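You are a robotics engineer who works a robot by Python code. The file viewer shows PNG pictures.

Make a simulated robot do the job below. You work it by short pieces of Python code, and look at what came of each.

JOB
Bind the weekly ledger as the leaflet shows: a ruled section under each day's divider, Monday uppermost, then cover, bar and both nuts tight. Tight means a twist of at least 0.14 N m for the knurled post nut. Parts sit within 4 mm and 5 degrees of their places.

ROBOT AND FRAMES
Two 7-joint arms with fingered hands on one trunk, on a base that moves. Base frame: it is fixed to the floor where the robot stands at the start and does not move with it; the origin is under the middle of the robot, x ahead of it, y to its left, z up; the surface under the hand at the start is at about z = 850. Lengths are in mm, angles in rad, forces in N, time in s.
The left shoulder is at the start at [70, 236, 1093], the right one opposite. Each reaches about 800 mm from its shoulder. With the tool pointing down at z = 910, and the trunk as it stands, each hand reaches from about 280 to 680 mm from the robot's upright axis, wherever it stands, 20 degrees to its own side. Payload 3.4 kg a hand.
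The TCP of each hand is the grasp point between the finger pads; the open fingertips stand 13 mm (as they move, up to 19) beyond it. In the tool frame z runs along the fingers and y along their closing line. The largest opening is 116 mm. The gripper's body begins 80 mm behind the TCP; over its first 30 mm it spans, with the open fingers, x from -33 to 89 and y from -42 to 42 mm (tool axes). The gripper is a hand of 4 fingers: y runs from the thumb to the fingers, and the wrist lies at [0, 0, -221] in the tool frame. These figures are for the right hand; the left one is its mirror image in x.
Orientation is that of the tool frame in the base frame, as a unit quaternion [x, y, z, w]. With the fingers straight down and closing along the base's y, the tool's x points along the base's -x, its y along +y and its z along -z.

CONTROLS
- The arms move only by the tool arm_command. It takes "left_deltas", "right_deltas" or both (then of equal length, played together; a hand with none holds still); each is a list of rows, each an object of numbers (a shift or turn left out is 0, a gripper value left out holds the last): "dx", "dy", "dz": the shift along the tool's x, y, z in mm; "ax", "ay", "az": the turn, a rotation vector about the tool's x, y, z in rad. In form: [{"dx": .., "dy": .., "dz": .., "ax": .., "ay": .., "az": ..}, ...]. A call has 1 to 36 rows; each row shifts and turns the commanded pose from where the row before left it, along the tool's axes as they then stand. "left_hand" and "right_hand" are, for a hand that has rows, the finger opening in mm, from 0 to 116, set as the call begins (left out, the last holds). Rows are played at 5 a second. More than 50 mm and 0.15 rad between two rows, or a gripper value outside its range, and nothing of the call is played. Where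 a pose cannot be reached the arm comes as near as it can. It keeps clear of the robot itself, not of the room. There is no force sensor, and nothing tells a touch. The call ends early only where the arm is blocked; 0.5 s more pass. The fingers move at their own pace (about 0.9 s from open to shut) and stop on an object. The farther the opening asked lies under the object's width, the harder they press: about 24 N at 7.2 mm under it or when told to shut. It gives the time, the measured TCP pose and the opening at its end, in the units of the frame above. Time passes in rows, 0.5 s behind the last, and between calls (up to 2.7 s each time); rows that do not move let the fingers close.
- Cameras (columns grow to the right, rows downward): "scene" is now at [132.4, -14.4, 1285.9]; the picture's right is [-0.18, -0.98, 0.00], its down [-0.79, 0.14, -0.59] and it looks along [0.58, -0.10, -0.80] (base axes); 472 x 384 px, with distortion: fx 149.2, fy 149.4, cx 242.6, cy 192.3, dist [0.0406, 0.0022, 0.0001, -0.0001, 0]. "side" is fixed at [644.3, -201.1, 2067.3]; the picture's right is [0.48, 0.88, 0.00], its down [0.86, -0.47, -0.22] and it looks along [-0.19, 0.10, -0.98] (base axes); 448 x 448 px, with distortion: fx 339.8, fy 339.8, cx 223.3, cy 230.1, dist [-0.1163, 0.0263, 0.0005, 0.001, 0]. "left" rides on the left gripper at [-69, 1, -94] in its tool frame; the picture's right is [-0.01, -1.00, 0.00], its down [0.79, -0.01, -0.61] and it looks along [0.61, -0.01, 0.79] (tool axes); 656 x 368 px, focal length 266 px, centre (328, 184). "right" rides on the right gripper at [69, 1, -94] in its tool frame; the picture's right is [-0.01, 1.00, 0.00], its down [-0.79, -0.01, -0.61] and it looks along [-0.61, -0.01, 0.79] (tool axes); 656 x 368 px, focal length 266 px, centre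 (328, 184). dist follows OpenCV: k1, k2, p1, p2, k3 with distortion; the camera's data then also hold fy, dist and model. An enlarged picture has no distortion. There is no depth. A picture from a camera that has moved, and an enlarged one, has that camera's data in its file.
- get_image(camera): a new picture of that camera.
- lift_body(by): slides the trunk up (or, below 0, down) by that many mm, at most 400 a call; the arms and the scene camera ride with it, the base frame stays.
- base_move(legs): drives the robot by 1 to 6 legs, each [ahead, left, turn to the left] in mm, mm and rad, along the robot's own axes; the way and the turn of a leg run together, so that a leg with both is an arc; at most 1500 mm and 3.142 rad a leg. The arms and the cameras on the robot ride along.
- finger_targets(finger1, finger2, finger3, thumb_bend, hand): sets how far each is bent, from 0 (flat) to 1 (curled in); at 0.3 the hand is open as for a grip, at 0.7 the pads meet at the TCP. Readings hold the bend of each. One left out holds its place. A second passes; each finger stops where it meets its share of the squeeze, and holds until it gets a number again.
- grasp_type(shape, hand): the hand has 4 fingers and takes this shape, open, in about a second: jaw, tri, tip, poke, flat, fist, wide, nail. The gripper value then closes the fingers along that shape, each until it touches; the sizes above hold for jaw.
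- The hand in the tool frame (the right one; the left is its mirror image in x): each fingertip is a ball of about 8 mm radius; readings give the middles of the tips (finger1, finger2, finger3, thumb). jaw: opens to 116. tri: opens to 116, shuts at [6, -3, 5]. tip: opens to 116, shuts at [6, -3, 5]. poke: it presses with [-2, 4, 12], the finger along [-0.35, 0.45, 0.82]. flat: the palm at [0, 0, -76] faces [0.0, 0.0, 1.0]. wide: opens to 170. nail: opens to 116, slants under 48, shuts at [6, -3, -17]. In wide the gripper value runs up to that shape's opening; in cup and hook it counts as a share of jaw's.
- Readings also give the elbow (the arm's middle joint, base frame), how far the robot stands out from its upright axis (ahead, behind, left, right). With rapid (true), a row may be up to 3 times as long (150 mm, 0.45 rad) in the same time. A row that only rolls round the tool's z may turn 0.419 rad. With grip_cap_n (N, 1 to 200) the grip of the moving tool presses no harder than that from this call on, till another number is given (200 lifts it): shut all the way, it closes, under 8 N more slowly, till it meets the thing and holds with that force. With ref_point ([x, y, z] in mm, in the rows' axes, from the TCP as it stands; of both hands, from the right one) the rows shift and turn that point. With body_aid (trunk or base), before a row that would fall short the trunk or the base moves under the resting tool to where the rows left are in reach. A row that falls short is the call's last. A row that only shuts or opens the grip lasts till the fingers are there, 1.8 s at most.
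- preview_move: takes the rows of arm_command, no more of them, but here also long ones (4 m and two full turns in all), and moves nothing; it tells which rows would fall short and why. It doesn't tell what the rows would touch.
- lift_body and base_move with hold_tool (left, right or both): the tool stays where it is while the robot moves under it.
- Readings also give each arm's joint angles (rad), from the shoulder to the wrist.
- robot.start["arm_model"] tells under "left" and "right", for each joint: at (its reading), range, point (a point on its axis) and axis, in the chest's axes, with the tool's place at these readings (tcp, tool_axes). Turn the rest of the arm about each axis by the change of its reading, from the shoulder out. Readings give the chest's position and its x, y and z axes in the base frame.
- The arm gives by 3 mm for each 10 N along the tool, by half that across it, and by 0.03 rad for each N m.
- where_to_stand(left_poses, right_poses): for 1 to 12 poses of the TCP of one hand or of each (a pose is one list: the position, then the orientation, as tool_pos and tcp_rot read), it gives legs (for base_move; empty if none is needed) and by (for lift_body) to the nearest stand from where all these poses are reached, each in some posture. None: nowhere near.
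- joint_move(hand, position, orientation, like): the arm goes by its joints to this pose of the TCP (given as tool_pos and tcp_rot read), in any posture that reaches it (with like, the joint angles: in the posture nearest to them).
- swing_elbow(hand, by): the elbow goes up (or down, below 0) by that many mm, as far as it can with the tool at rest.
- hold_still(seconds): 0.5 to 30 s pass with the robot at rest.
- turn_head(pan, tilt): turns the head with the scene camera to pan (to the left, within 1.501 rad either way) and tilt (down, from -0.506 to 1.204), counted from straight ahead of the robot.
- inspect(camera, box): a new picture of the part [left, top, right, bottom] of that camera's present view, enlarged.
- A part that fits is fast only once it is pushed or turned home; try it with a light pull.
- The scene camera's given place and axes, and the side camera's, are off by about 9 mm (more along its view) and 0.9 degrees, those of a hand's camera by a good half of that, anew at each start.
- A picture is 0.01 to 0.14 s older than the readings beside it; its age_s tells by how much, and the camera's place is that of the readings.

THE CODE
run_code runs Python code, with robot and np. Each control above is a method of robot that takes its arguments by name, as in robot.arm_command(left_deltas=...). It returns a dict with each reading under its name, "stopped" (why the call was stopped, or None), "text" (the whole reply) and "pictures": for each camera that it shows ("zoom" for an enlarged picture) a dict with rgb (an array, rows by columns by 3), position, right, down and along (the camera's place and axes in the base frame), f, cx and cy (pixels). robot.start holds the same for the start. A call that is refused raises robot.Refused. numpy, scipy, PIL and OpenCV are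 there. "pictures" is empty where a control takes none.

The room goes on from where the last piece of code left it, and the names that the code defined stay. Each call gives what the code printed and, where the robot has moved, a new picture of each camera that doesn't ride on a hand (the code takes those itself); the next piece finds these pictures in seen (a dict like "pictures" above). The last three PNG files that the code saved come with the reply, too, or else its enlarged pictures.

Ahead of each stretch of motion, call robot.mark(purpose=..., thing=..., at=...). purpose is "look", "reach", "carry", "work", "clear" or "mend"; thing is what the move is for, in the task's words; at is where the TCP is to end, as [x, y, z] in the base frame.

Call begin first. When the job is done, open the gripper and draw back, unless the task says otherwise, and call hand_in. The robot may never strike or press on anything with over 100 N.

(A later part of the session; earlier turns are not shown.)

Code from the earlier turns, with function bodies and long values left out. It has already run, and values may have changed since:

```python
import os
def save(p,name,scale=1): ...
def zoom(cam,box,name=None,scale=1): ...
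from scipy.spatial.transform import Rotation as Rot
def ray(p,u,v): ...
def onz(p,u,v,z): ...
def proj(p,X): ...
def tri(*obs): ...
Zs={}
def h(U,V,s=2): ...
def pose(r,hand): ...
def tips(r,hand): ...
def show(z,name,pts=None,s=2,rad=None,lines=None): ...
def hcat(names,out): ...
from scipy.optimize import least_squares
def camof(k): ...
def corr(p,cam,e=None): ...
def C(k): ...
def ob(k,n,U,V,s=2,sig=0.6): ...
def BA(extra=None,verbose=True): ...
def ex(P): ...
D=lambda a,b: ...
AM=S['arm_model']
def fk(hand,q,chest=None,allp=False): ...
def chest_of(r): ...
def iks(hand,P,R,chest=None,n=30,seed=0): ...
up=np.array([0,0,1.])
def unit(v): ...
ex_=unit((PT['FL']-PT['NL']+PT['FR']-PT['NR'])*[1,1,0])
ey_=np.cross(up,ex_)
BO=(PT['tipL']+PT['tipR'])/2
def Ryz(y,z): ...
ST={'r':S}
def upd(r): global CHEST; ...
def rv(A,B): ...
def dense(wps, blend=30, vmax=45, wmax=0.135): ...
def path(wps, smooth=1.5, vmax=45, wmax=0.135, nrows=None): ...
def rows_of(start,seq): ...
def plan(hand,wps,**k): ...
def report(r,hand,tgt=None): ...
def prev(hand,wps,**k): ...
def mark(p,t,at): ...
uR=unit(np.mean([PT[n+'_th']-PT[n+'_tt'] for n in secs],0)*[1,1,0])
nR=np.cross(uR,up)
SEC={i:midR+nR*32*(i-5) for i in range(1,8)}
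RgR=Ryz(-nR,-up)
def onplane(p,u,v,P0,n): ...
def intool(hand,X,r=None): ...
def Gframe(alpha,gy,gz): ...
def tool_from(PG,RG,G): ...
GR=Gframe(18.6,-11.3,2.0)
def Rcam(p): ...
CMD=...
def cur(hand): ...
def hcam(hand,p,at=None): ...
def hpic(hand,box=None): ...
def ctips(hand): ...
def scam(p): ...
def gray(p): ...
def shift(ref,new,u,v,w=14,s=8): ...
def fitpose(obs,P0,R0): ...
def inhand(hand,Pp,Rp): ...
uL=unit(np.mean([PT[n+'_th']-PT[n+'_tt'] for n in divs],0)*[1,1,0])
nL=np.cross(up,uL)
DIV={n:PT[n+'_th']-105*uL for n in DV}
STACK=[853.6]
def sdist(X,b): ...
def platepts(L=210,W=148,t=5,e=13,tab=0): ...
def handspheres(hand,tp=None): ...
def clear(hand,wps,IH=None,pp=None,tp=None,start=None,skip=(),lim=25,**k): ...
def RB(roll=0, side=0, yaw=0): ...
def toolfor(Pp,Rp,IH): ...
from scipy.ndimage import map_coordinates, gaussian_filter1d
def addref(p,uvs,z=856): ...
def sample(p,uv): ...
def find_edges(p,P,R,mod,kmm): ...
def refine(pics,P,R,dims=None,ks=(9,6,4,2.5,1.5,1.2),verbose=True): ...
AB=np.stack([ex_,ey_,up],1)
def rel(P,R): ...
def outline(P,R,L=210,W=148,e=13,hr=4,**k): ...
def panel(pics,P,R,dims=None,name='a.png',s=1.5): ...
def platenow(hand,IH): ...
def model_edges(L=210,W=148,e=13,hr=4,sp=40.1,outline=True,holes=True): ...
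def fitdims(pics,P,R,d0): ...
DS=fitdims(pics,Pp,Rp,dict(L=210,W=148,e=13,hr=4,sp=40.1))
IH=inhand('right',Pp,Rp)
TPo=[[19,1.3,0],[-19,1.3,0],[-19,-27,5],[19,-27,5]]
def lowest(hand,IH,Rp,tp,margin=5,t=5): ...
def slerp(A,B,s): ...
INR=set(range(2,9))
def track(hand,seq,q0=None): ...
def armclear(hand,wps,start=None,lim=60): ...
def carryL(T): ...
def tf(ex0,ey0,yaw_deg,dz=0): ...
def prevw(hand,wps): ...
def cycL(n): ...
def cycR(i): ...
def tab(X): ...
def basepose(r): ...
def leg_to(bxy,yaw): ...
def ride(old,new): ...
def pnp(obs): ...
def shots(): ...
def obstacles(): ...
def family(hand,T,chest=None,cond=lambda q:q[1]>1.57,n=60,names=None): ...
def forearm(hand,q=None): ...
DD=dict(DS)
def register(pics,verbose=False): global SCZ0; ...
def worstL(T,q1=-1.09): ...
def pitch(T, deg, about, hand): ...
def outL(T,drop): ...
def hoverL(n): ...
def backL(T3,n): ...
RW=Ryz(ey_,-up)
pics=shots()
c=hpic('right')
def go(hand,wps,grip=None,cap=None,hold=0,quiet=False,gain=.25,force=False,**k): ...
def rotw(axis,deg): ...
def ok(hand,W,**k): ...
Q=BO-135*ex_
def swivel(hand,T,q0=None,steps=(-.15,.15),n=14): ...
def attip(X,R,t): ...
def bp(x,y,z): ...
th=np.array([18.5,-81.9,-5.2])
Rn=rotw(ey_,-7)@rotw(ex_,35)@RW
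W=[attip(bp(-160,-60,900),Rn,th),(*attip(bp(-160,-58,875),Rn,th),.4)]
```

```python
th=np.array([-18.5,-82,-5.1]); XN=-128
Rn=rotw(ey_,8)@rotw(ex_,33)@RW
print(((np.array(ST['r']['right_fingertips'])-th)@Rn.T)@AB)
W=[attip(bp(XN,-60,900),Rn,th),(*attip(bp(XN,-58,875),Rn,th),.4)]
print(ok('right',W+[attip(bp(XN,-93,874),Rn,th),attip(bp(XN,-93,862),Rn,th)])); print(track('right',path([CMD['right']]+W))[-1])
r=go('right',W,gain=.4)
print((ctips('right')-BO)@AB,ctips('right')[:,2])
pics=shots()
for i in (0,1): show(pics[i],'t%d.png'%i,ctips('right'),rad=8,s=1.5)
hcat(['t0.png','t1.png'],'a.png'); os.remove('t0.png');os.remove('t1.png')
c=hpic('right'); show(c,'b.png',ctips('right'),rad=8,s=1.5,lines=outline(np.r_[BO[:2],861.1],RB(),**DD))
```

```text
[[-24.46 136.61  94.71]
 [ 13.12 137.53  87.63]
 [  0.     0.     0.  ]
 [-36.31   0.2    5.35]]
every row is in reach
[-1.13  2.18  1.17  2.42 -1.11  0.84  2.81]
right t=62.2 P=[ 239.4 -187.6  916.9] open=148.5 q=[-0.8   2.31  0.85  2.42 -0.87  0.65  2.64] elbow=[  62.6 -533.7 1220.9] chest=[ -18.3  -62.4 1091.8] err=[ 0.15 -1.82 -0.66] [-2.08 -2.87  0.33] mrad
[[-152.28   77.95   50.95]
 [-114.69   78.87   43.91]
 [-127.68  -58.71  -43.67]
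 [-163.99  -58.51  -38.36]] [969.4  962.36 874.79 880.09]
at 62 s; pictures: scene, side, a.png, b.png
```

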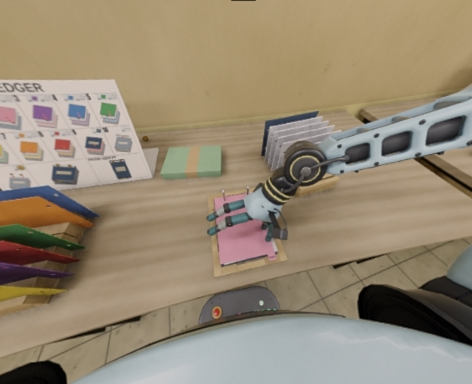

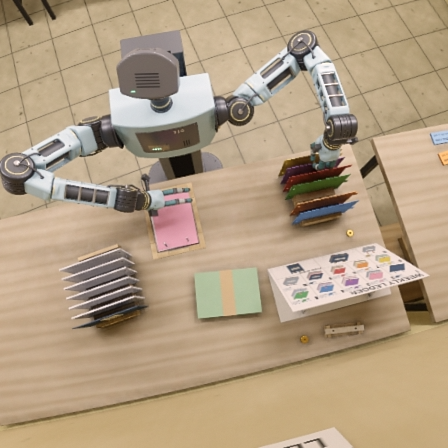

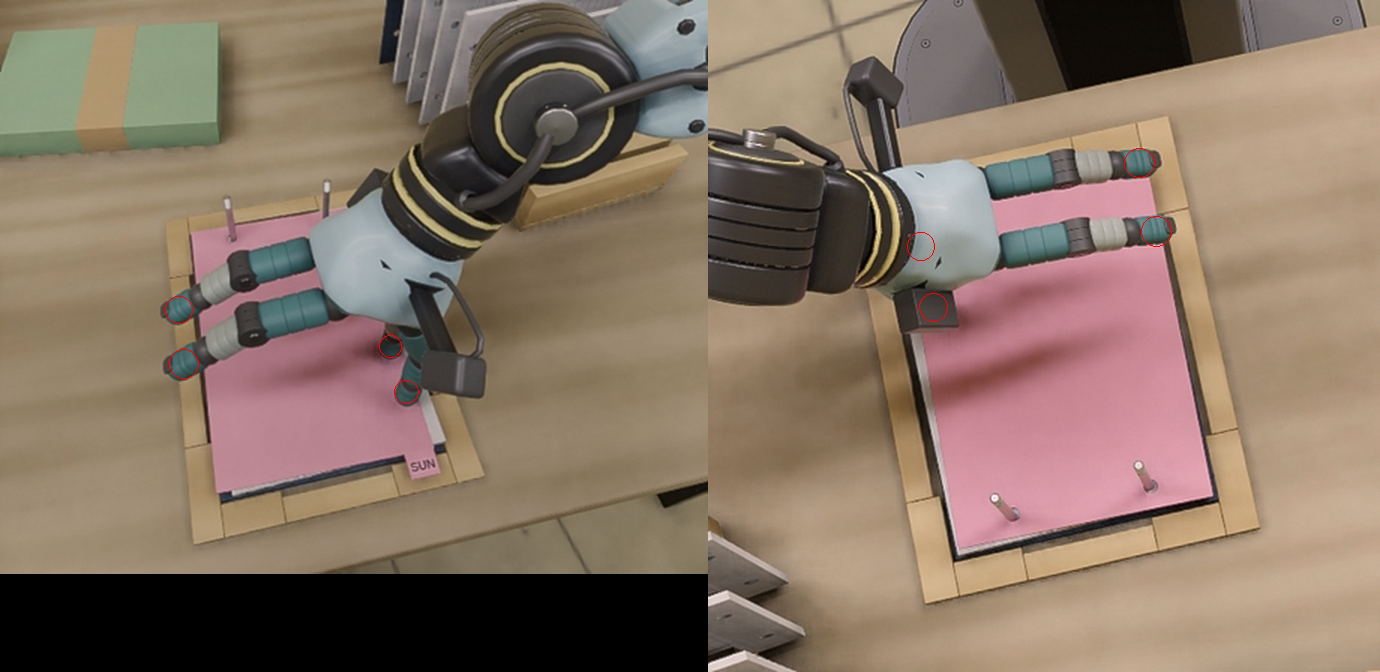

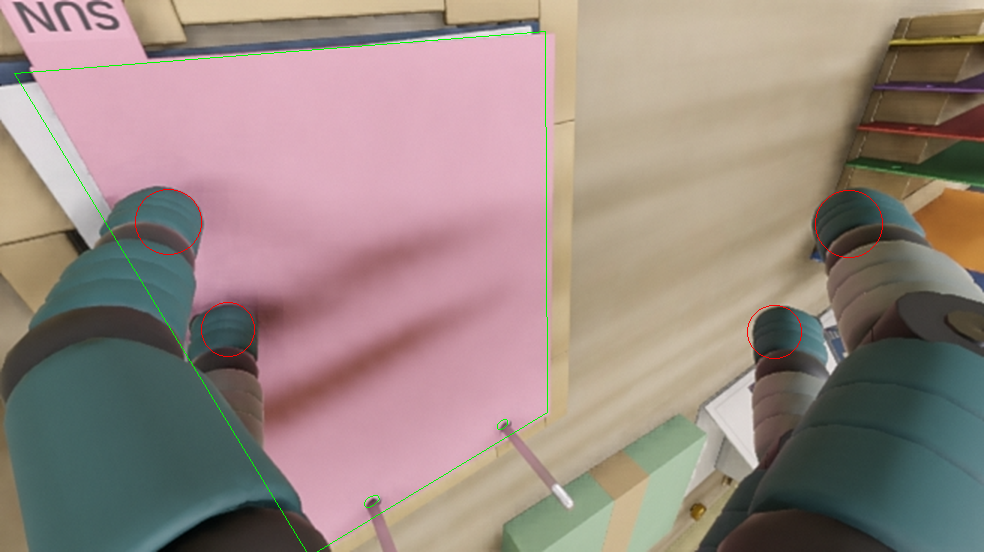

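```python
A=lambda y,z,k:(*attip(bp(XN,y,z),Rn,th),k)
r=go('right',[A(-57,867.6,.15),A(-57.2,867.4,.01),A(-67,867.4,.12)],gain=0,smooth=1)
c=hpic('right'); show(c,'a.png',None,s=1.5,lines=outline(np.r_[BO[:2],861.1],RB(),**DD))
r=go('right',[A(-69,874,.2),A(-92,874,.3),A(-92,863.3,.2),A(-88,863.3,.1),A(-81.2,863.3,.08)],gain=0,smooth=1)
print(r['right_fingertips'])
c=hpic('right'); show(c,'b.png',None,s=1.5,lines=outline(np.r_[BO[:2],861.1],RB(),**DD))
pics=shots(); Pp,Rp=refine(pics,np.r_[BO[:2],861.1],RB(),DD,ks=(4,2.5,1.5,1.2)); rel(Pp,Rp)
panel(pics[:2],np.r_[BO[:2],861.1],RB(),DD,name='c.png')
```

```text
right t=63.8 P=[ 237.9 -193.3  910.9] open=147.5 q=[-0.78  2.3   0.81  2.44 -0.89  0.65  2.62] elbow=[  58.  -538.8 1218.6] chest=[ -18.   -62.9 1092.9] err=[1.09 1.14 0.94] [-12.93  -3.94   2.52] mrad
right t=66.7 P=[ 233.7 -207.4  904.8] open=148.7 q=[-0.78  2.24  0.76  2.44 -0.9   0.67  2.57] elbow=[  45.8 -547.3 1212.8] chest=[ -18.3  -63.8 1093.6] err=[ 0.74  0.71 -1.06] [-1.83 -0.4  -0.98] mrad
[[18.9, 81.8, -6.5], [-19.3, 81.6, -4.5], [-19.1, -83.0, -4.9], [18.2, -81.7, -5.2]]
fit n=364 med=0.28 inl=0.76
holes vs post tips: R [ -1.03   1.33 -56.96] L [  0.79   1.31 -57.41] yaw,roll,side [-1.3  -0.29 -0.32]
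at 67 s; pictures: scene, side, a.png, b.png, c.png
```

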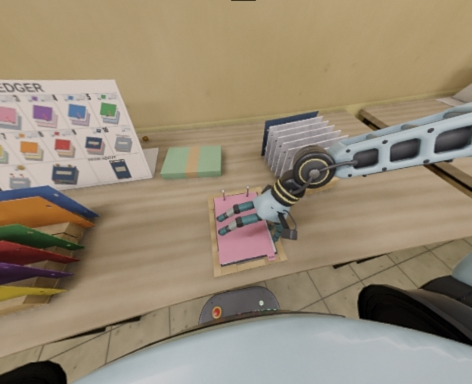

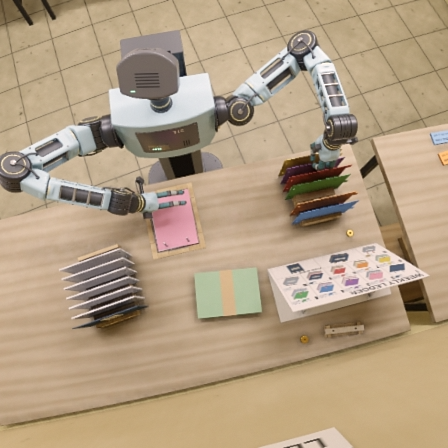

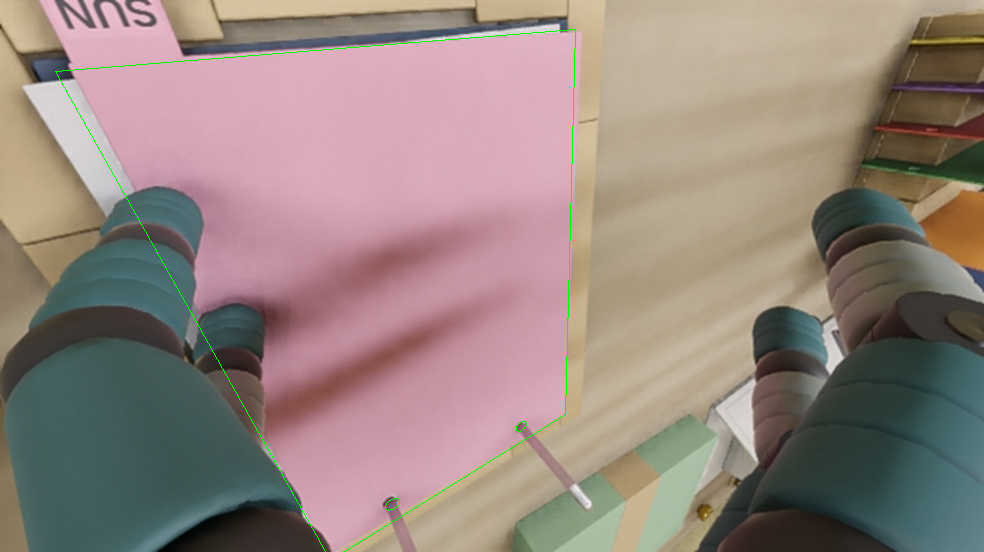

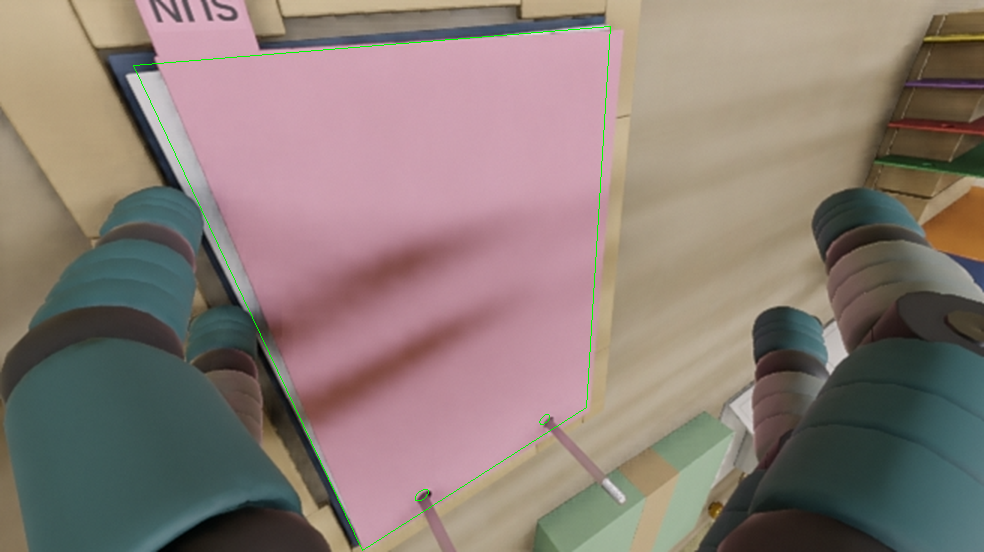

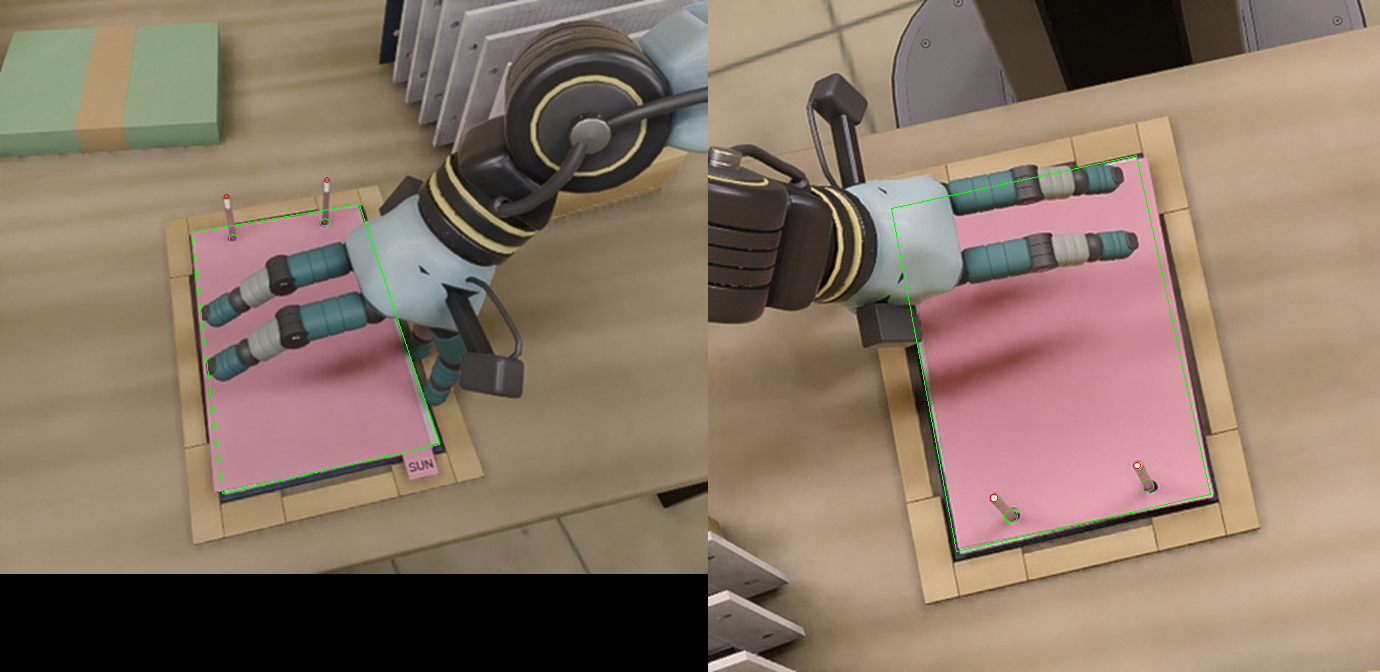

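```python
for q in [(259,49),(158,58),(238,0),(622,31)]: print((onz(c,*h(*q,1.5),861.1)-BO)@AB)
s=pics[0]
for q in [(401,455),(407,478),(438,473),(432,450)]: print('scene',(onz(s,*h(*q,1.5),861.1)-BO)@AB)
for lean in (24,28,32):
    Rn2=rotw(ey_,lean)@rotw(ex_,33)@RW
    W=[(*attip(bp(XN,-88,880),Rn,th),.4),attip(bp(-195,-45,885),Rn2,th),(*attip(bp(-208,-33,875),Rn2,th),.4),(*attip(bp(-208,-33,864),Rn2,th),.2)]
    print(lean,ok('right',W+[attip(bp(-208,-47,864),Rn2,th)])); clear('right',W,lim=40)
```

```text
[-198.85  -48.42  -57.35]
[-198.57  -69.41  -57.35]
[-208.94  -49.49  -57.35]
[-195.83   80.61  -57.35]
scene [-198.81  -46.32  -57.35]
scene [-213.52  -45.82  -57.35]
scene [-214.82  -66.85  -57.35]
scene [-200.07  -67.82  -57.35]
24 every row is in reach
{('hand', 'stack'): (-3.1, 0), ('hand', 'table'): (4.3, 0), ('hand', 'chest'): (18.3, 49)}
28 every row is in reach
{('hand', 'stack'): (-3.1, 0), ('hand', 'table'): (4.4, 0), ('hand', 'chest'): (28.9, 59)}
32 every row is in reach
{('hand', 'stack'): (-3.1, 0), ('hand', 'table'): (4.4, 0), ('hand', 'chest'): (39.5, 50)}
at 67 s; pictures: scene, side
```

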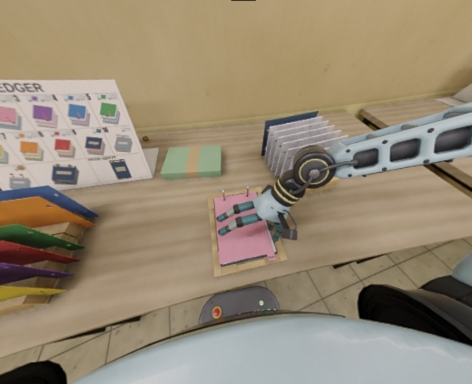

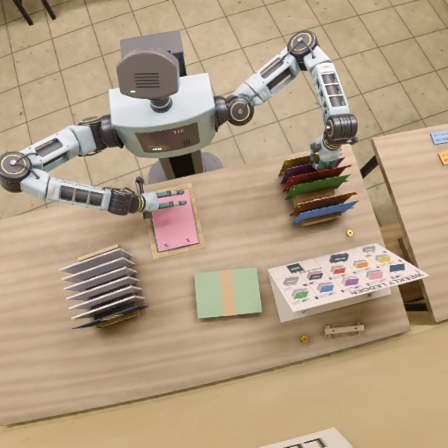

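```python
Rn2=rotw(ey_,27)@rotw(ex_,33)@RW
W=[(*attip(bp(XN,-87,866),Rn,th),.3),(*attip(bp(XN-8,-86,884),Rn,th),.5),attip(bp(-198,-42,887),Rn2,th),(*attip(bp(-210,-32,876),Rn2,th),.4),(*attip(bp(-210,-32,864),Rn2,th),.2),(*attip(bp(-210,-43.5,864),Rn2,th),.1)]
r=go('right',W,gain=0,smooth=1)
print(r['right_fingertips'])
c=hpic('right'); show(c,'b.png',None,s=1.5,lines=outline(np.r_[BO[:2],861.1],RB(),**DD))
pics=shots(); Pp,Rp=refine(pics,np.r_[BO[:2],861.1],RB(),DD,ks=(4,2.5,1.5,1.2)); rel(Pp,Rp)
panel(pics[:2],np.r_[BO[:2],861.1],RB(),DD,name='c.png')
```

```text
right t=69.3 P=[ 180.1 -152.3  906.4] open=147.8 q=[-0.89  2.4   0.85  2.44 -0.58  0.67  2.59] elbow=[  89.2 -526.1 1215.4] chest=[ -18.   -63.5 1093.9] err=[ 1.84  1.23 -1.98] [-1.07 -0.4  -3.76] mrad
[[18.9, 81.8, -6.5], [-19.3, 81.6, -4.5], [-19.7, -81.8, -6.1], [18.2, -81.7, -5.2]]
fit n=374 med=0.26 inl=0.78
holes vs post tips: R [ -0.38   1.23 -57.35] L [  0.34   1.23 -57.62] yaw,roll,side [-0.51 -0.57 -0.19]
at 69 s; pictures: scene, side, b.png, c.png
```

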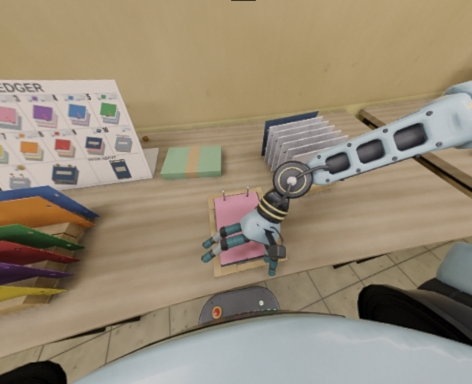

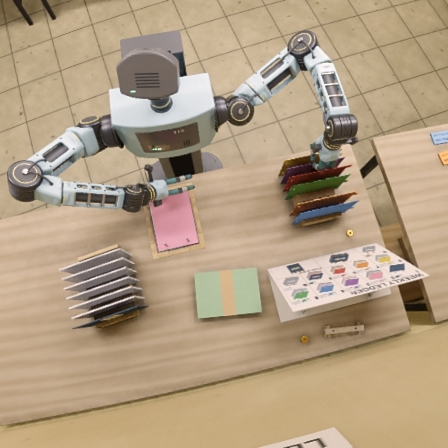

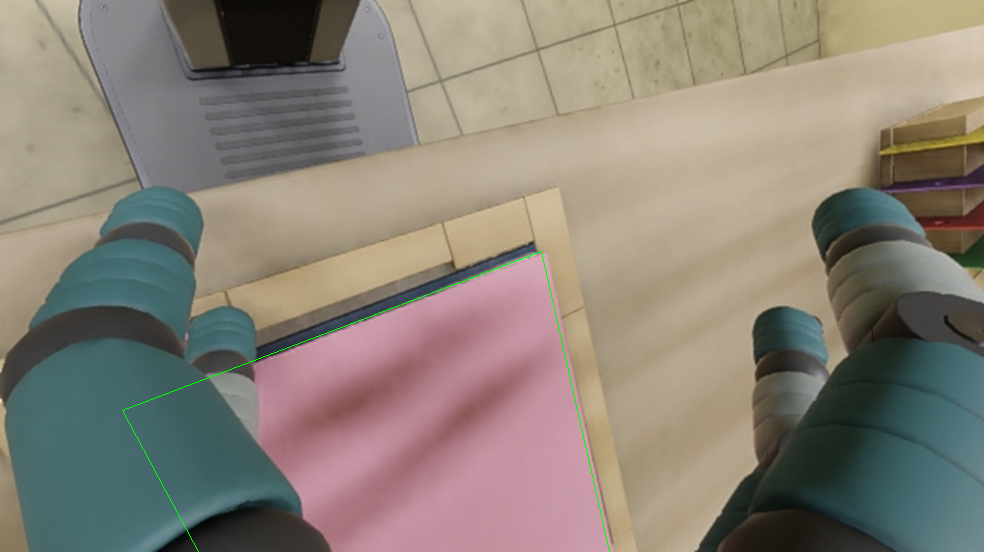

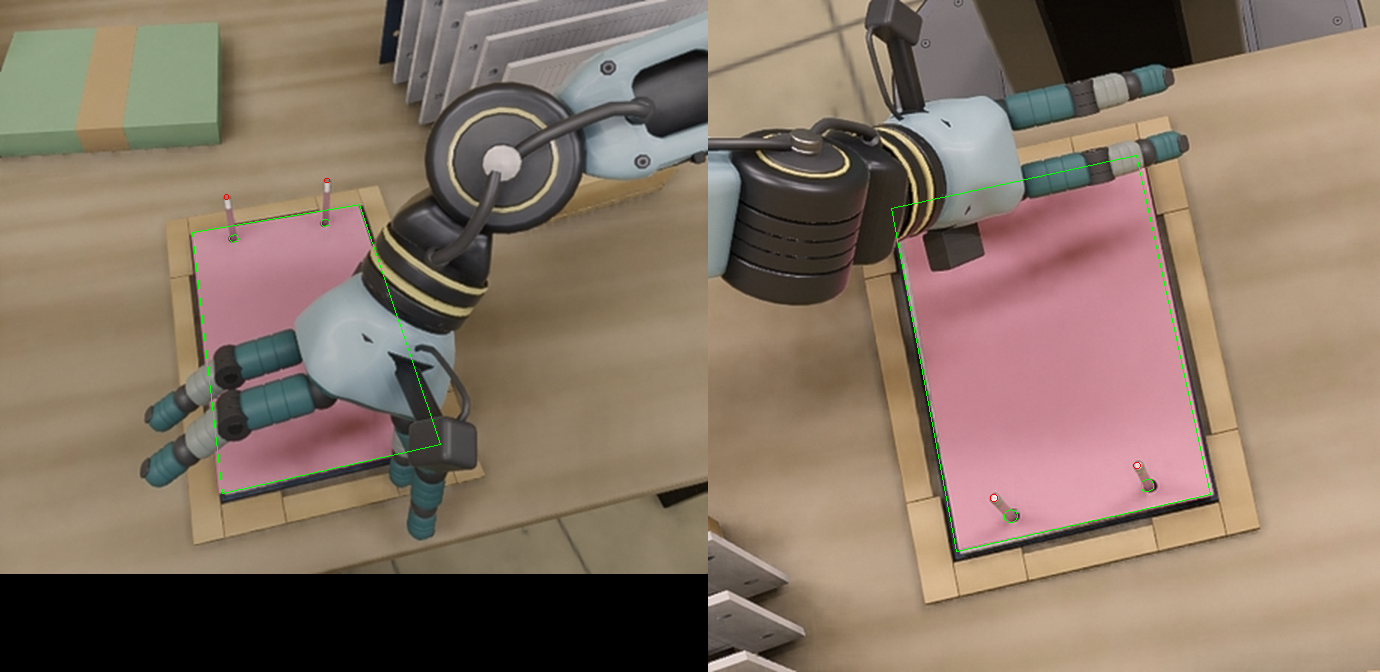

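```python
r=go('right',[(*attip(bp(-210,-46.8,864),Rn2,th),.05),(*attip(bp(-211,-44,868),Rn2,th),.1),(*attip(bp(-211,-43,895),Rn2,th),.5)],gain=0.3,smooth=.7)
pics=shots(); Pp,Rp=refine(pics,np.r_[BO[:2],861.1],RB(),DD,ks=(4,2.5,1.5,1.2)); rel(Pp,Rp)
def hoverR(i): return tool_from(SEC[i]+.8*nR+[0,0,16],RgR,GR)
Hv=hoverR(2); P,R=cur('right')
W=[(P+(Hv[0]-P)*np.array([.25,.2,0])+[0,0,90],slerp(R,Hv[1],.25)),(P+(Hv[0]-P)*np.array([.75,.7,0])+[0,0,140],slerp(R,Hv[1],.8)),(Hv[0]+[0,0,40],Hv[1])]
clear('right',W,lim=40,tp=[[19,45,0],[-19,45,0],[-19,-45,0],[19,-45,0]]); armclear('right',W); print(ok('right',W))
```

```text
right t=70.9 P=[ 179.7 -150.9  936.9] open=147.4 q=[-0.82  2.37  0.91  2.44 -0.51  0.74  2.62] elbow=[  76.2 -528.2 1222.8] chest=[ -18.2  -63.5 1093.9] err=[ 2.27  1.87 -2.48] [-2.07 -2.59 -3.97] mrad
fit n=390 med=0.29 inl=0.77
holes vs post tips: R [ -0.14   1.23 -57.53] L [ -0.53   1.23 -57.53] yaw,roll,side [ 0.28 -0.21 -0.01]
{('hand', 'stack'): (39.7, 0), ('hand', 'chest'): (24.4, 0)}
forearm {} end q [-0.67  1.85  1.14  1.98 -1.34  1.61  0.5 ] elbow [ -40.72 -574.25 1165.45]
every row is in reach
at 71 s; pictures: scene, side, 258_zoom.png, 259_zoom.png, 260_zoom.png
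```

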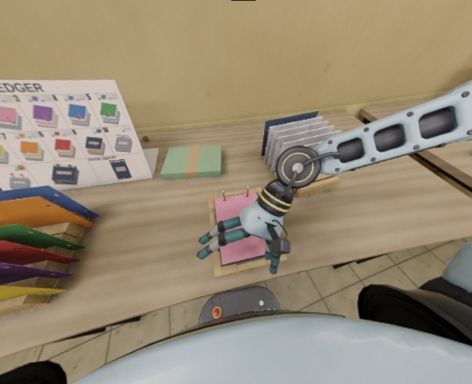

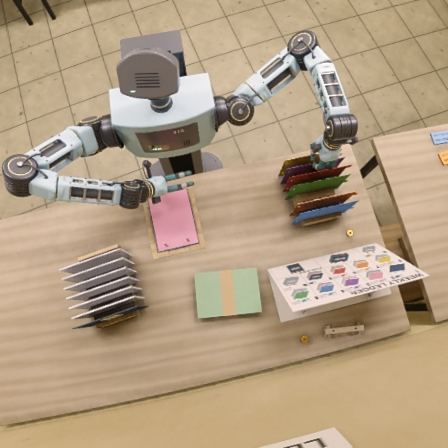

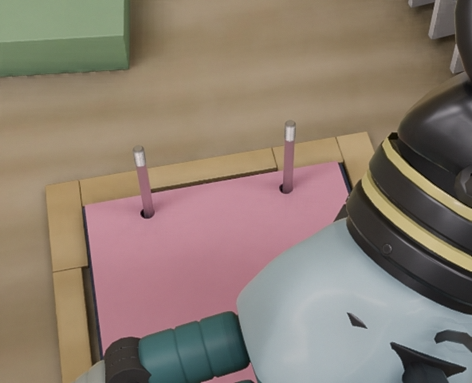

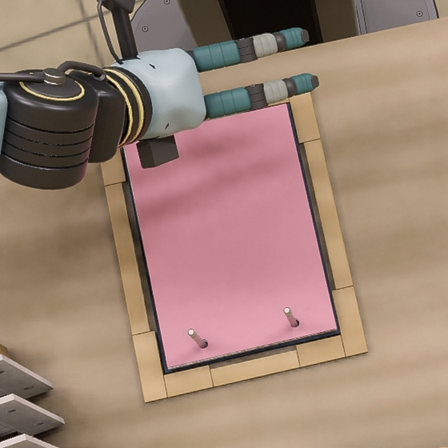

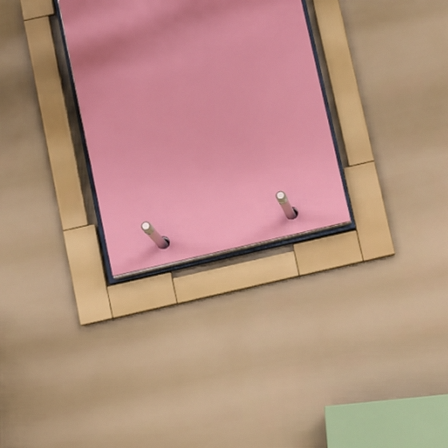

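```python
mark('reach','ruled section',SEC[2]-[0,0,17])
r=go('right',W,grip=30,gain=.4)
def preshapeR(lo=.58): return upd(robot.finger_targets(finger1=0.745,finger2=0.745,finger3=lo,thumb_bend=lo,hand='right'))
r=preshapeR(); print(r['right_fingertips'])
r=go('right',[(*Hv,.6)],gain=.4)
def edgeR(i,name='a.png'):
    c=hpic('right'); ss=np.arange(-4,12,.1); out=[]
    for ts in (np.linspace(-55,-30,8),np.linspace(70,98,8)):
        X=SEC[i]+ts[:,None,None]*uR+ss[None,:,None]*nR; uv=proj(c,X.reshape(-1,3)).reshape(len(ts),len(ss),2)
        g=gaussian_filter1d(sample(c,uv).mean(2).mean(0),3,order=1); out.append(ss[g.argmin()])
    tp=(ctips('right')-SEC[i])@nR; print('far face at',np.array(out),'tips',tp,ctips('right')[:,2])
    if name: show(c,name,ctips('right'),rad=8,s=1,lines=[[SEC[i]+out[0]*nR-55*uR,SEC[i]+out[1]*nR+100*uR]])
    return out[0]*.7+out[1]*.3,tp
e,tp=edgeR(2)
```

```text
right t=75.0 P=[ 303.9 -505.8 1060.8] open=28.6 q=[-0.64  1.84  1.13  1.99 -1.33  1.61  0.5 ] elbow=[ -42.8 -570.6 1164.3] chest=[ -18.   -63.  1093.6] err=[ 0.11 -0.39  0.12] [-3.02 -0.06  0.15] mrad
[[18.5, 0.3, 1.0], [-19.1, 1.8, 0.8], [-19.6, -27.0, 5.0], [19.3, -27.0, 4.9]]
right t=77.2 P=[ 302.8 -505.3 1020.9] open=13.8 q=[-0.75  1.78  1.15  2.06 -1.42  1.55  0.52] elbow=[ -49.4 -578.9 1147.5] chest=[ -19.   -63.6 1094.3] err=[-0.99  0.11  0.22] [-3.02 -0.06  0.15] mrad
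far face at [4.  3.5] tips [-12.05 -11.48  16.24  16.21] [1020.31 1019.83 1024.62 1024.76]
at 77 s; pictures: scene, side, a.png
```

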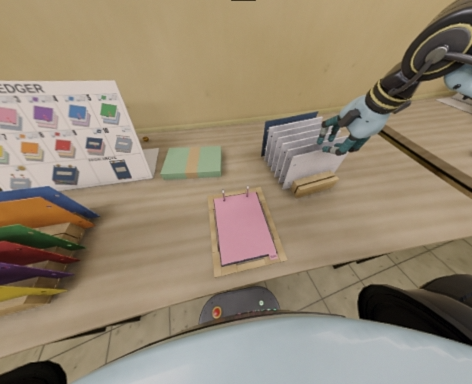

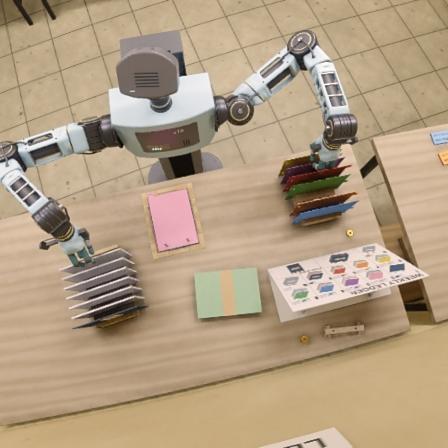

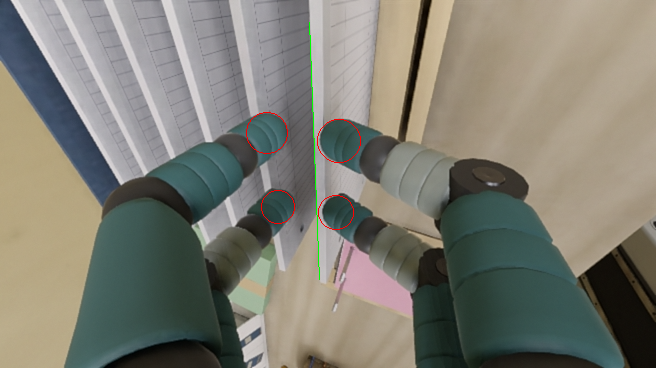

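```python
IHR0=(IH[0].copy(),IH[1].copy()); PS=platepts()
def pickR(i,e,tp,du=0):
    P,R=cur('right'); d=(e-15.5)-tp[:2].mean(); dz=987.5-ctips('right')[:2,2].mean()
    go('right',[(P+d*nR+[0,0,dz*.2],R,.3),(P+d*nR+[0,0,dz],R,.4)],smooth=1)
    r=upd(robot.finger_targets(finger1=0.775,finger2=0.775,finger3=0.72,thumb_bend=0.72,hand='right'))
    print(r['right_bend'],r['right_fingertips'],r['right_opening']); INR.discard(i)
def carryR(T):
    P,R=cur('right'); U=P+2*nR+[0,0,72]
    return [(P+2*nR+[0,0,15],R,.4),(U,R,.7),(U+(T[0]-U)*np.array([.45,.35,0])+[0,0,0],slerp(R,T[1],.3)),(T[0]+[0,0,45]+(U-T[0])*np.array([.1,.08,0]),slerp(R,T[1],.9)),(*T,.7)]
def measure(hand,IHx,dims,big=False,pic='a.png'):
    pics=shots(); Pp,Rp=refine(pics,*platenow(hand,IHx),dims,ks=(14,9,6,4,2.5,1.5,1.2) if big else (4,2.5,1.5,1.2)); rel(Pp,Rp)
    if pic: panel(pics[:2] if big else pics[2:],Pp,Rp,dims,name=pic,s=1.2)
    return inhand(hand,Pp,Rp)
pickR(2,e,tp)
mark('carry','ruled section',toolfor(BO+[0,0,-25],RB(5,-4),IHR0)[0])
W=carryR(toolfor(BO+[0,0,24],RB(2,-1),IHR0)); clear('right',W,IHR0,PS,lim=30,wmax=.12); armclear('right',W); print(ok('right',W,wmax=.12))
```

```text
right t=78.3 P=[ 303.6 -506.5  990.9] open=13.8 q=[-0.79  1.74  1.09  2.11 -1.48  1.48  0.53] elbow=[ -52.6 -582.  1133.2] chest=[ -18.9  -63.6 1094.3] err=[ 0.09 -1.12  2.7 ] [-0.53 -1.54  0.34] mrad
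[0.75, 0.75, 0.65, 0.69] [[18.8, -1.0, -1.4], [-19.2, -0.9, -2.2], [-18.8, -14.8, 6.2], [18.5, -13.9, 7.9]] 1.4
{('hand', 'sec3'): (9.8, 0), ('plate', 'sec3'): (21.0, 5), ('plate', 'rackR'): (-27.7, 2), ('plate', 'post-1'): (19.7, 59), ('plate', 'post1'): (18.2, 59), ('plate', 'table'): (5.2, 0)}
forearm {} end q [-1.14  1.7   0.9   2.25 -0.4   0.81  1.57] elbow [ -55.19 -581.55 1102.28]
every row is in reach
at 79 s; pictures: scene, side
```

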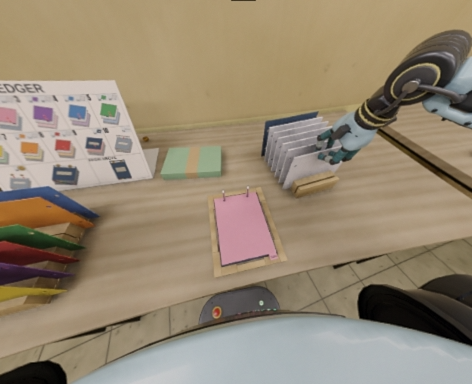

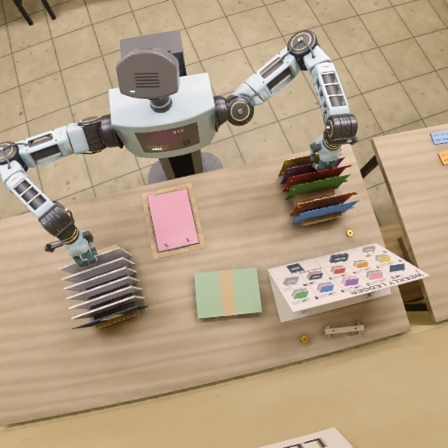

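```python
s=scam(Zs['sc_A'])
def height(p,top,bot):
    X=onz(p,*bot,850); o,d=ray(p,*top); t=((X-o)[:2]@d[:2])/(d[:2]@d[:2]); return o+t*d,X
print(height(s,h(893,331,2.5),h(866,382,2.5)))
def carryR(T):
    P,R=cur('right'); U=P+2*nR+[0,0,82]
    return [(P+2*nR+[0,0,15],R,.4),(U,R,.7),(U+(T[0]-U)*np.array([.45,.35,0])+[0,0,-5],slerp(R,T[1],.3)),(T[0]+[0,0,45]+(U-T[0])*np.array([.1,.08,0]),slerp(R,T[1],.9)),(*T,.7)]
def checkR(W):
    clear('right',W[2:],IHR0,PS,start=W[1][:2],lim=25)
W=carryR(toolfor(BO+[0,0,24],RB(2,-1),IHR0)); checkR(W)
r=go('right',W,wmax=.12)
IHR=measure('right',IHR0,DS,big=True); print(IHR)
```

```text
(array([ 280.25, -428.37,  894.43]), array([ 280.95, -427.96,  850.  ]))
{('plate', 'sec3'): (21.8, 0), ('plate', 'rackR'): (16.1, 8), ('plate', 'post-1'): (19.7, 59), ('plate', 'post1'): (18.2, 59)}
right t=84.5 P=[ 271.  -266.8  953.1] open=0.8 q=[-0.94  1.73  0.68  2.26 -0.36  0.79  1.53] elbow=[ -52.8 -581.6 1112.5] chest=[ -18.4  -62.9 1095.8] err=[ 0.97  0.76 -0.16] [-0.09  2.34  0.99] mrad
fit n=419 med=0.17 inl=0.96
holes vs post tips: R [ 1.72  5.02 25.11] L [ 0.08  4.98 26.77] yaw,roll,side [1.22 2.16 1.19]
(array([-91.52,   9.68,  58.57]), array([[-1.  , -0.02, -0.07],
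       [-0.07,  0.37,  0.93],
       [ 0.01,  0.93, -0.37]]))
at 85 s; pictures: scene, side, a.png
```

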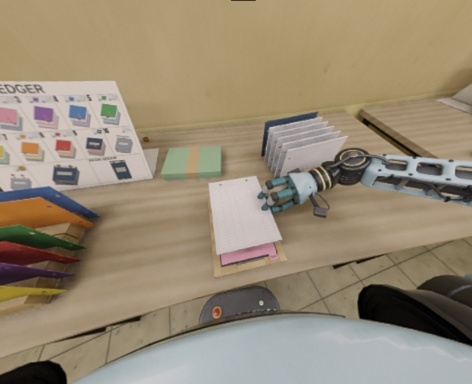

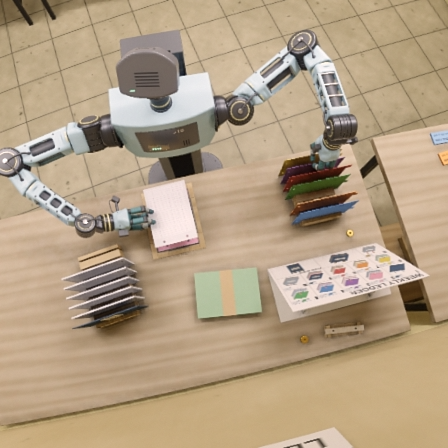

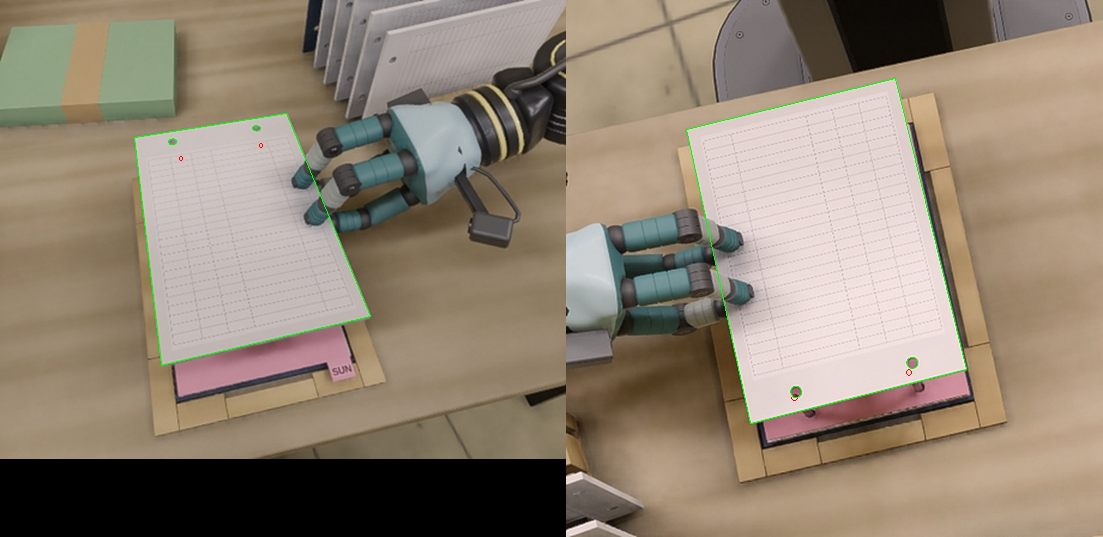

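```python
def above(hand,IHx,dims,t,ro,si):
    hz=t+2.5+40*abs(np.sin(np.radians(si)))
    go(hand,[(*toolfor(BO+[0,0,hz],RB(ro,si),IHx),.5)],gain=0,smooth=1,quiet=True)
    IH2=measure(hand,IHx,dims,pic=None); return IH2,hz
def thread(hand,IHx,dims,t,hz,ro,si,ro2,si2,tp,margin=7):
    dz,why=lowest(hand,IHx,RB(ro2,si2),tp,margin=margin,t=t); print('lowest',dz,why)
    z1=max(dz,-4-40*abs(np.sin(np.radians(si))))
    W=[(*toolfor(BO+[0,0,hz-1],RB(ro,si),IHx),.06),(*toolfor(BO+[0,0,z1],RB(ro,si),IHx),.15),(*toolfor(BO+[0,0,dz],RB(ro2,si2),IHx),.25)]
    go(hand,W,gain=0,smooth=1,quiet=True); print(forearm(hand))
    return measure(hand,IHx,dims,pic='b.png')
IHR,hz=above('right',IHR,DS,5.3,2,0)
IHR2=thread('right',IHR,DS,5.3,hz,2,0,4,-4,TPo)
```

```text
fit n=419 med=0.16 inl=0.95
holes vs post tips: R [ 0.64 -0.51  7.32] L [ 0.58 -0.51  7.96] yaw,roll,side [0.06 1.98 0.46]
lowest -31.5 stack
{}
fit n=416 med=0.21 inl=0.86
holes vs post tips: R [  0.68   0.02 -27.83] L [  0.77  -0.21 -34.  ] yaw,roll,side [-0.35  3.76 -4.43]
at 87 s; pictures: scene, side, b.png
```

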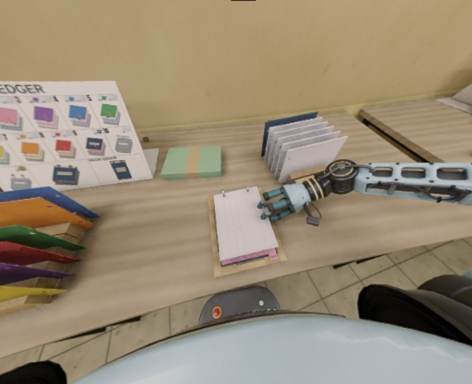

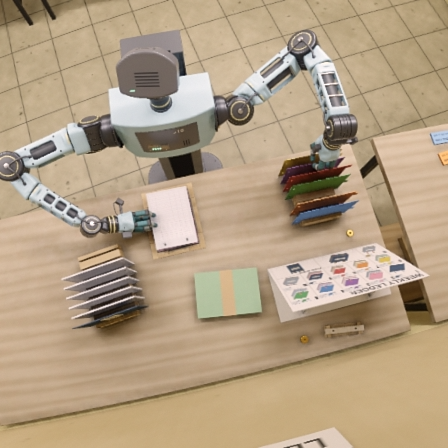

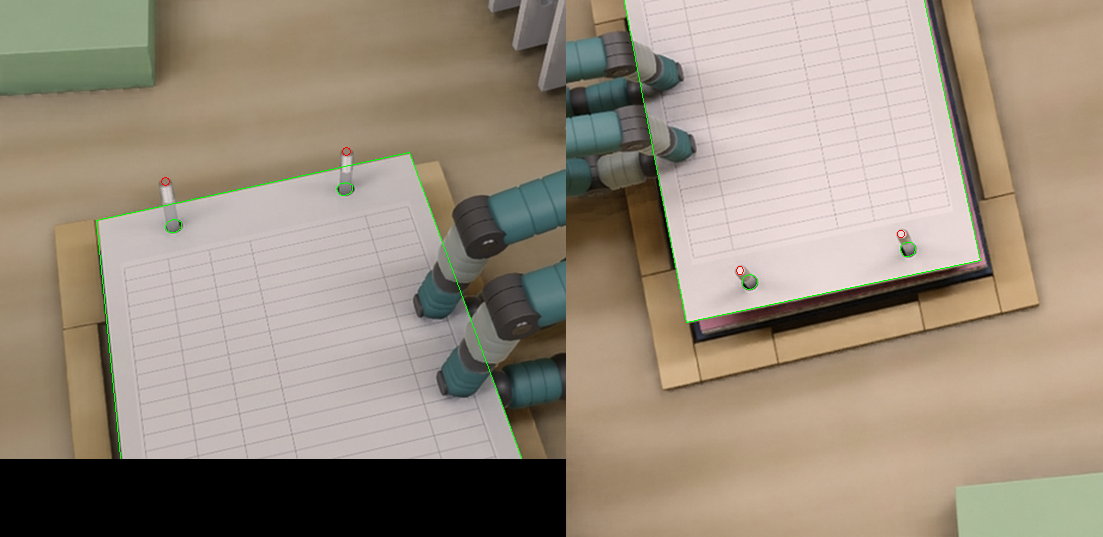

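```python
def landed(dims,t,name='c.png'):
    pics=shots(); best=None
    z=STACK[0]+t
    Pp,Rp=refine(pics,np.r_[BO[:2],z],RB(),dims,ks=(5,4,2.5,1.5,1.2)); rel(Pp,Rp)
    print('centre offset',((Pp-92*Rp[:,0])-(BO-92*ex_))@AB[:,:2],'top z',Pp[2],(Pp-190*Rp[:,0])[2])
    panel(pics[:2],Pp,Rp,dims,name=name,s=1.3); return Pp,Rp
P,R=cur('right')
W=[(P-40*ex_-27*ey_,R,.28),(P-42*ex_-42*ey_+[0,0,4],R,.4)]
clear('right',W,tp=TPo); print(ok('right',W))
mark('clear','ruled section',W[-1][0])
preshapeR()
r=go('right',W,gain=.2,smooth=1)
Pp,Rp=landed(DS,5.3)
```

```text
{('hand', 'stack'): (7.4, 9), ('hand', 'table'): (12.1, 0)}
every row is in reach
right t=90.7 P=[ 217.2 -296.7  907. ] open=13.6 q=[-0.72  1.29  0.46  2.35 -0.85  1.04  1.8 ] elbow=[-132. -554. 1027.] chest=[ -18.9  -62.6 1093.9] err=[ 1.23  0.71 -1.68] [ 0.57 -5.05 -2.73] mrad
fit n=412 med=0.20 inl=0.85
holes vs post tips: R [ -0.97   1.19 -52.54] L [ -0.39   1.18 -52.63] yaw,roll,side [-0.41 -0.11 -0.06]
centre offset [-0.67  1.85] top z 865.8672891710028 865.5146512313476
at 91 s; pictures: scene, side, c.png
```

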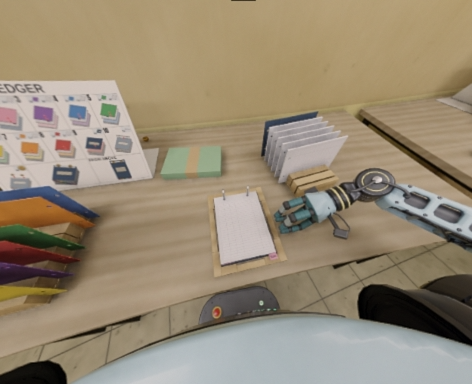

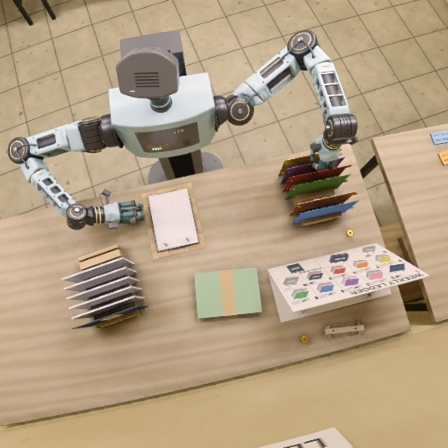

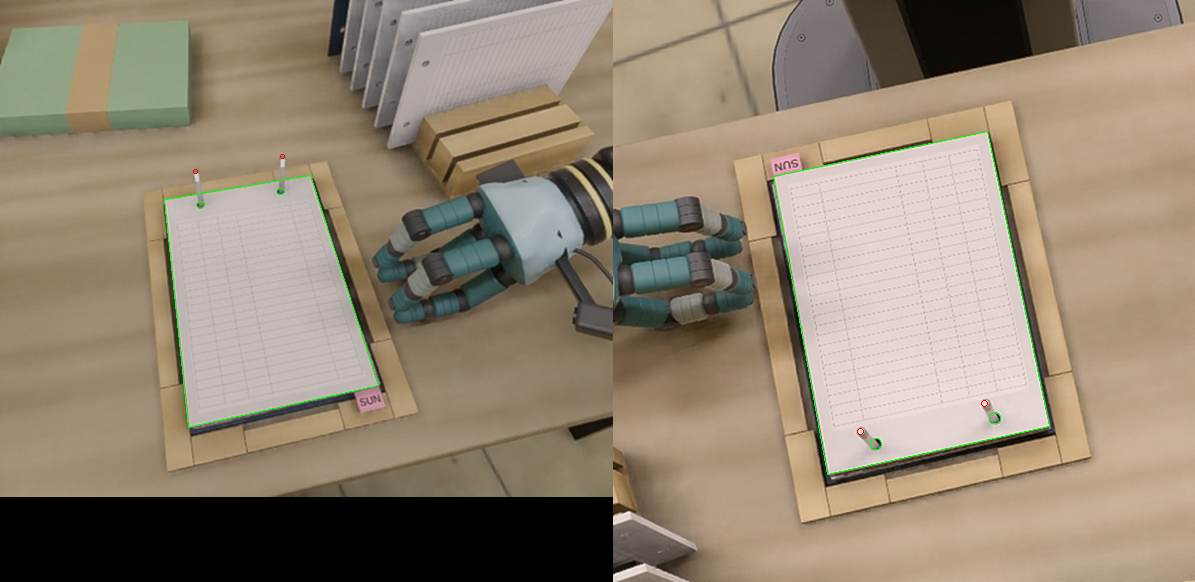

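```python
STACK[0]=866.0
def backR(i):
    P,R=cur('right'); Hv=hoverR(i)
    return [(P-10*ey_+[0,0,50],R),(P+(Hv[0]-P)*np.array([.3,.55,0])+[0,0,1058-P[2]],slerp(R,Hv[1],.55)),(Hv[0]+[0,0,24],Hv[1]),(*Hv,.5)]
W=backR(3); clear('right',W,lim=25); r=go('right',W,gain=.4)
def edgeL(n,name='a.png'):
    c=hpic('left'); ss=np.arange(-7,7,.1); out=[]
    for ts in (np.linspace(-60,-30,10),np.linspace(25,60,10)):
        X=DIV[n]+ts[:,None,None]*uL+ss[None,:,None]*nL; uv=proj(c,X.reshape(-1,3)).reshape(len(ts),len(ss),2)
        pr=sample(c,uv).mean(0); g=np.linalg.norm(gaussian_filter1d(pr,6,axis=0,order=2,mode='nearest'),axis=1)*np.sign(-gaussian_filter1d(pr.max(1),6,order=2,mode='nearest')); out.append(ss[g.argmax()])
    P,R=cur('left'); mid=onplane(c,328,150,P+5*R[:,2],R[:,2]); m=(mid-DIV[n])@nL
    print('edge at',np.array(out),'finger mid',m)
    if name: show(c,name,ctips('left'),rad=8,s=1,lines=[[DIV[n]+out[0]*nL-60*uL,DIV[n]+out[0]*nL-30*uL],[DIV[n]+out[1]*nL+25*uL,DIV[n]+out[1]*nL+60*uL]])
    return out[0]-m
d=edgeL('pur')
```

```text
{('hand', 'sec3'): (8.0, 59), ('hand', 'sec4'): (14.2, 59), ('hand', 'table'): (17.2, 0)}
right t=95.1 P=[ 334.5 -510.2 1020.5] open=13.9 q=[-0.52  1.95  0.81  1.95 -1.32  1.38  0.48] elbow=[ -29.4 -567.8 1188.9] chest=[ -18.4  -62.9 1094. ] err=[-0.9   0.21 -0.18] [-0.6   1.15 -5.2 ] mrad
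edge at [-4.2 -1.2] finger mid -0.7084175542431065
at 95 s; pictures: scene, side, a.png
```

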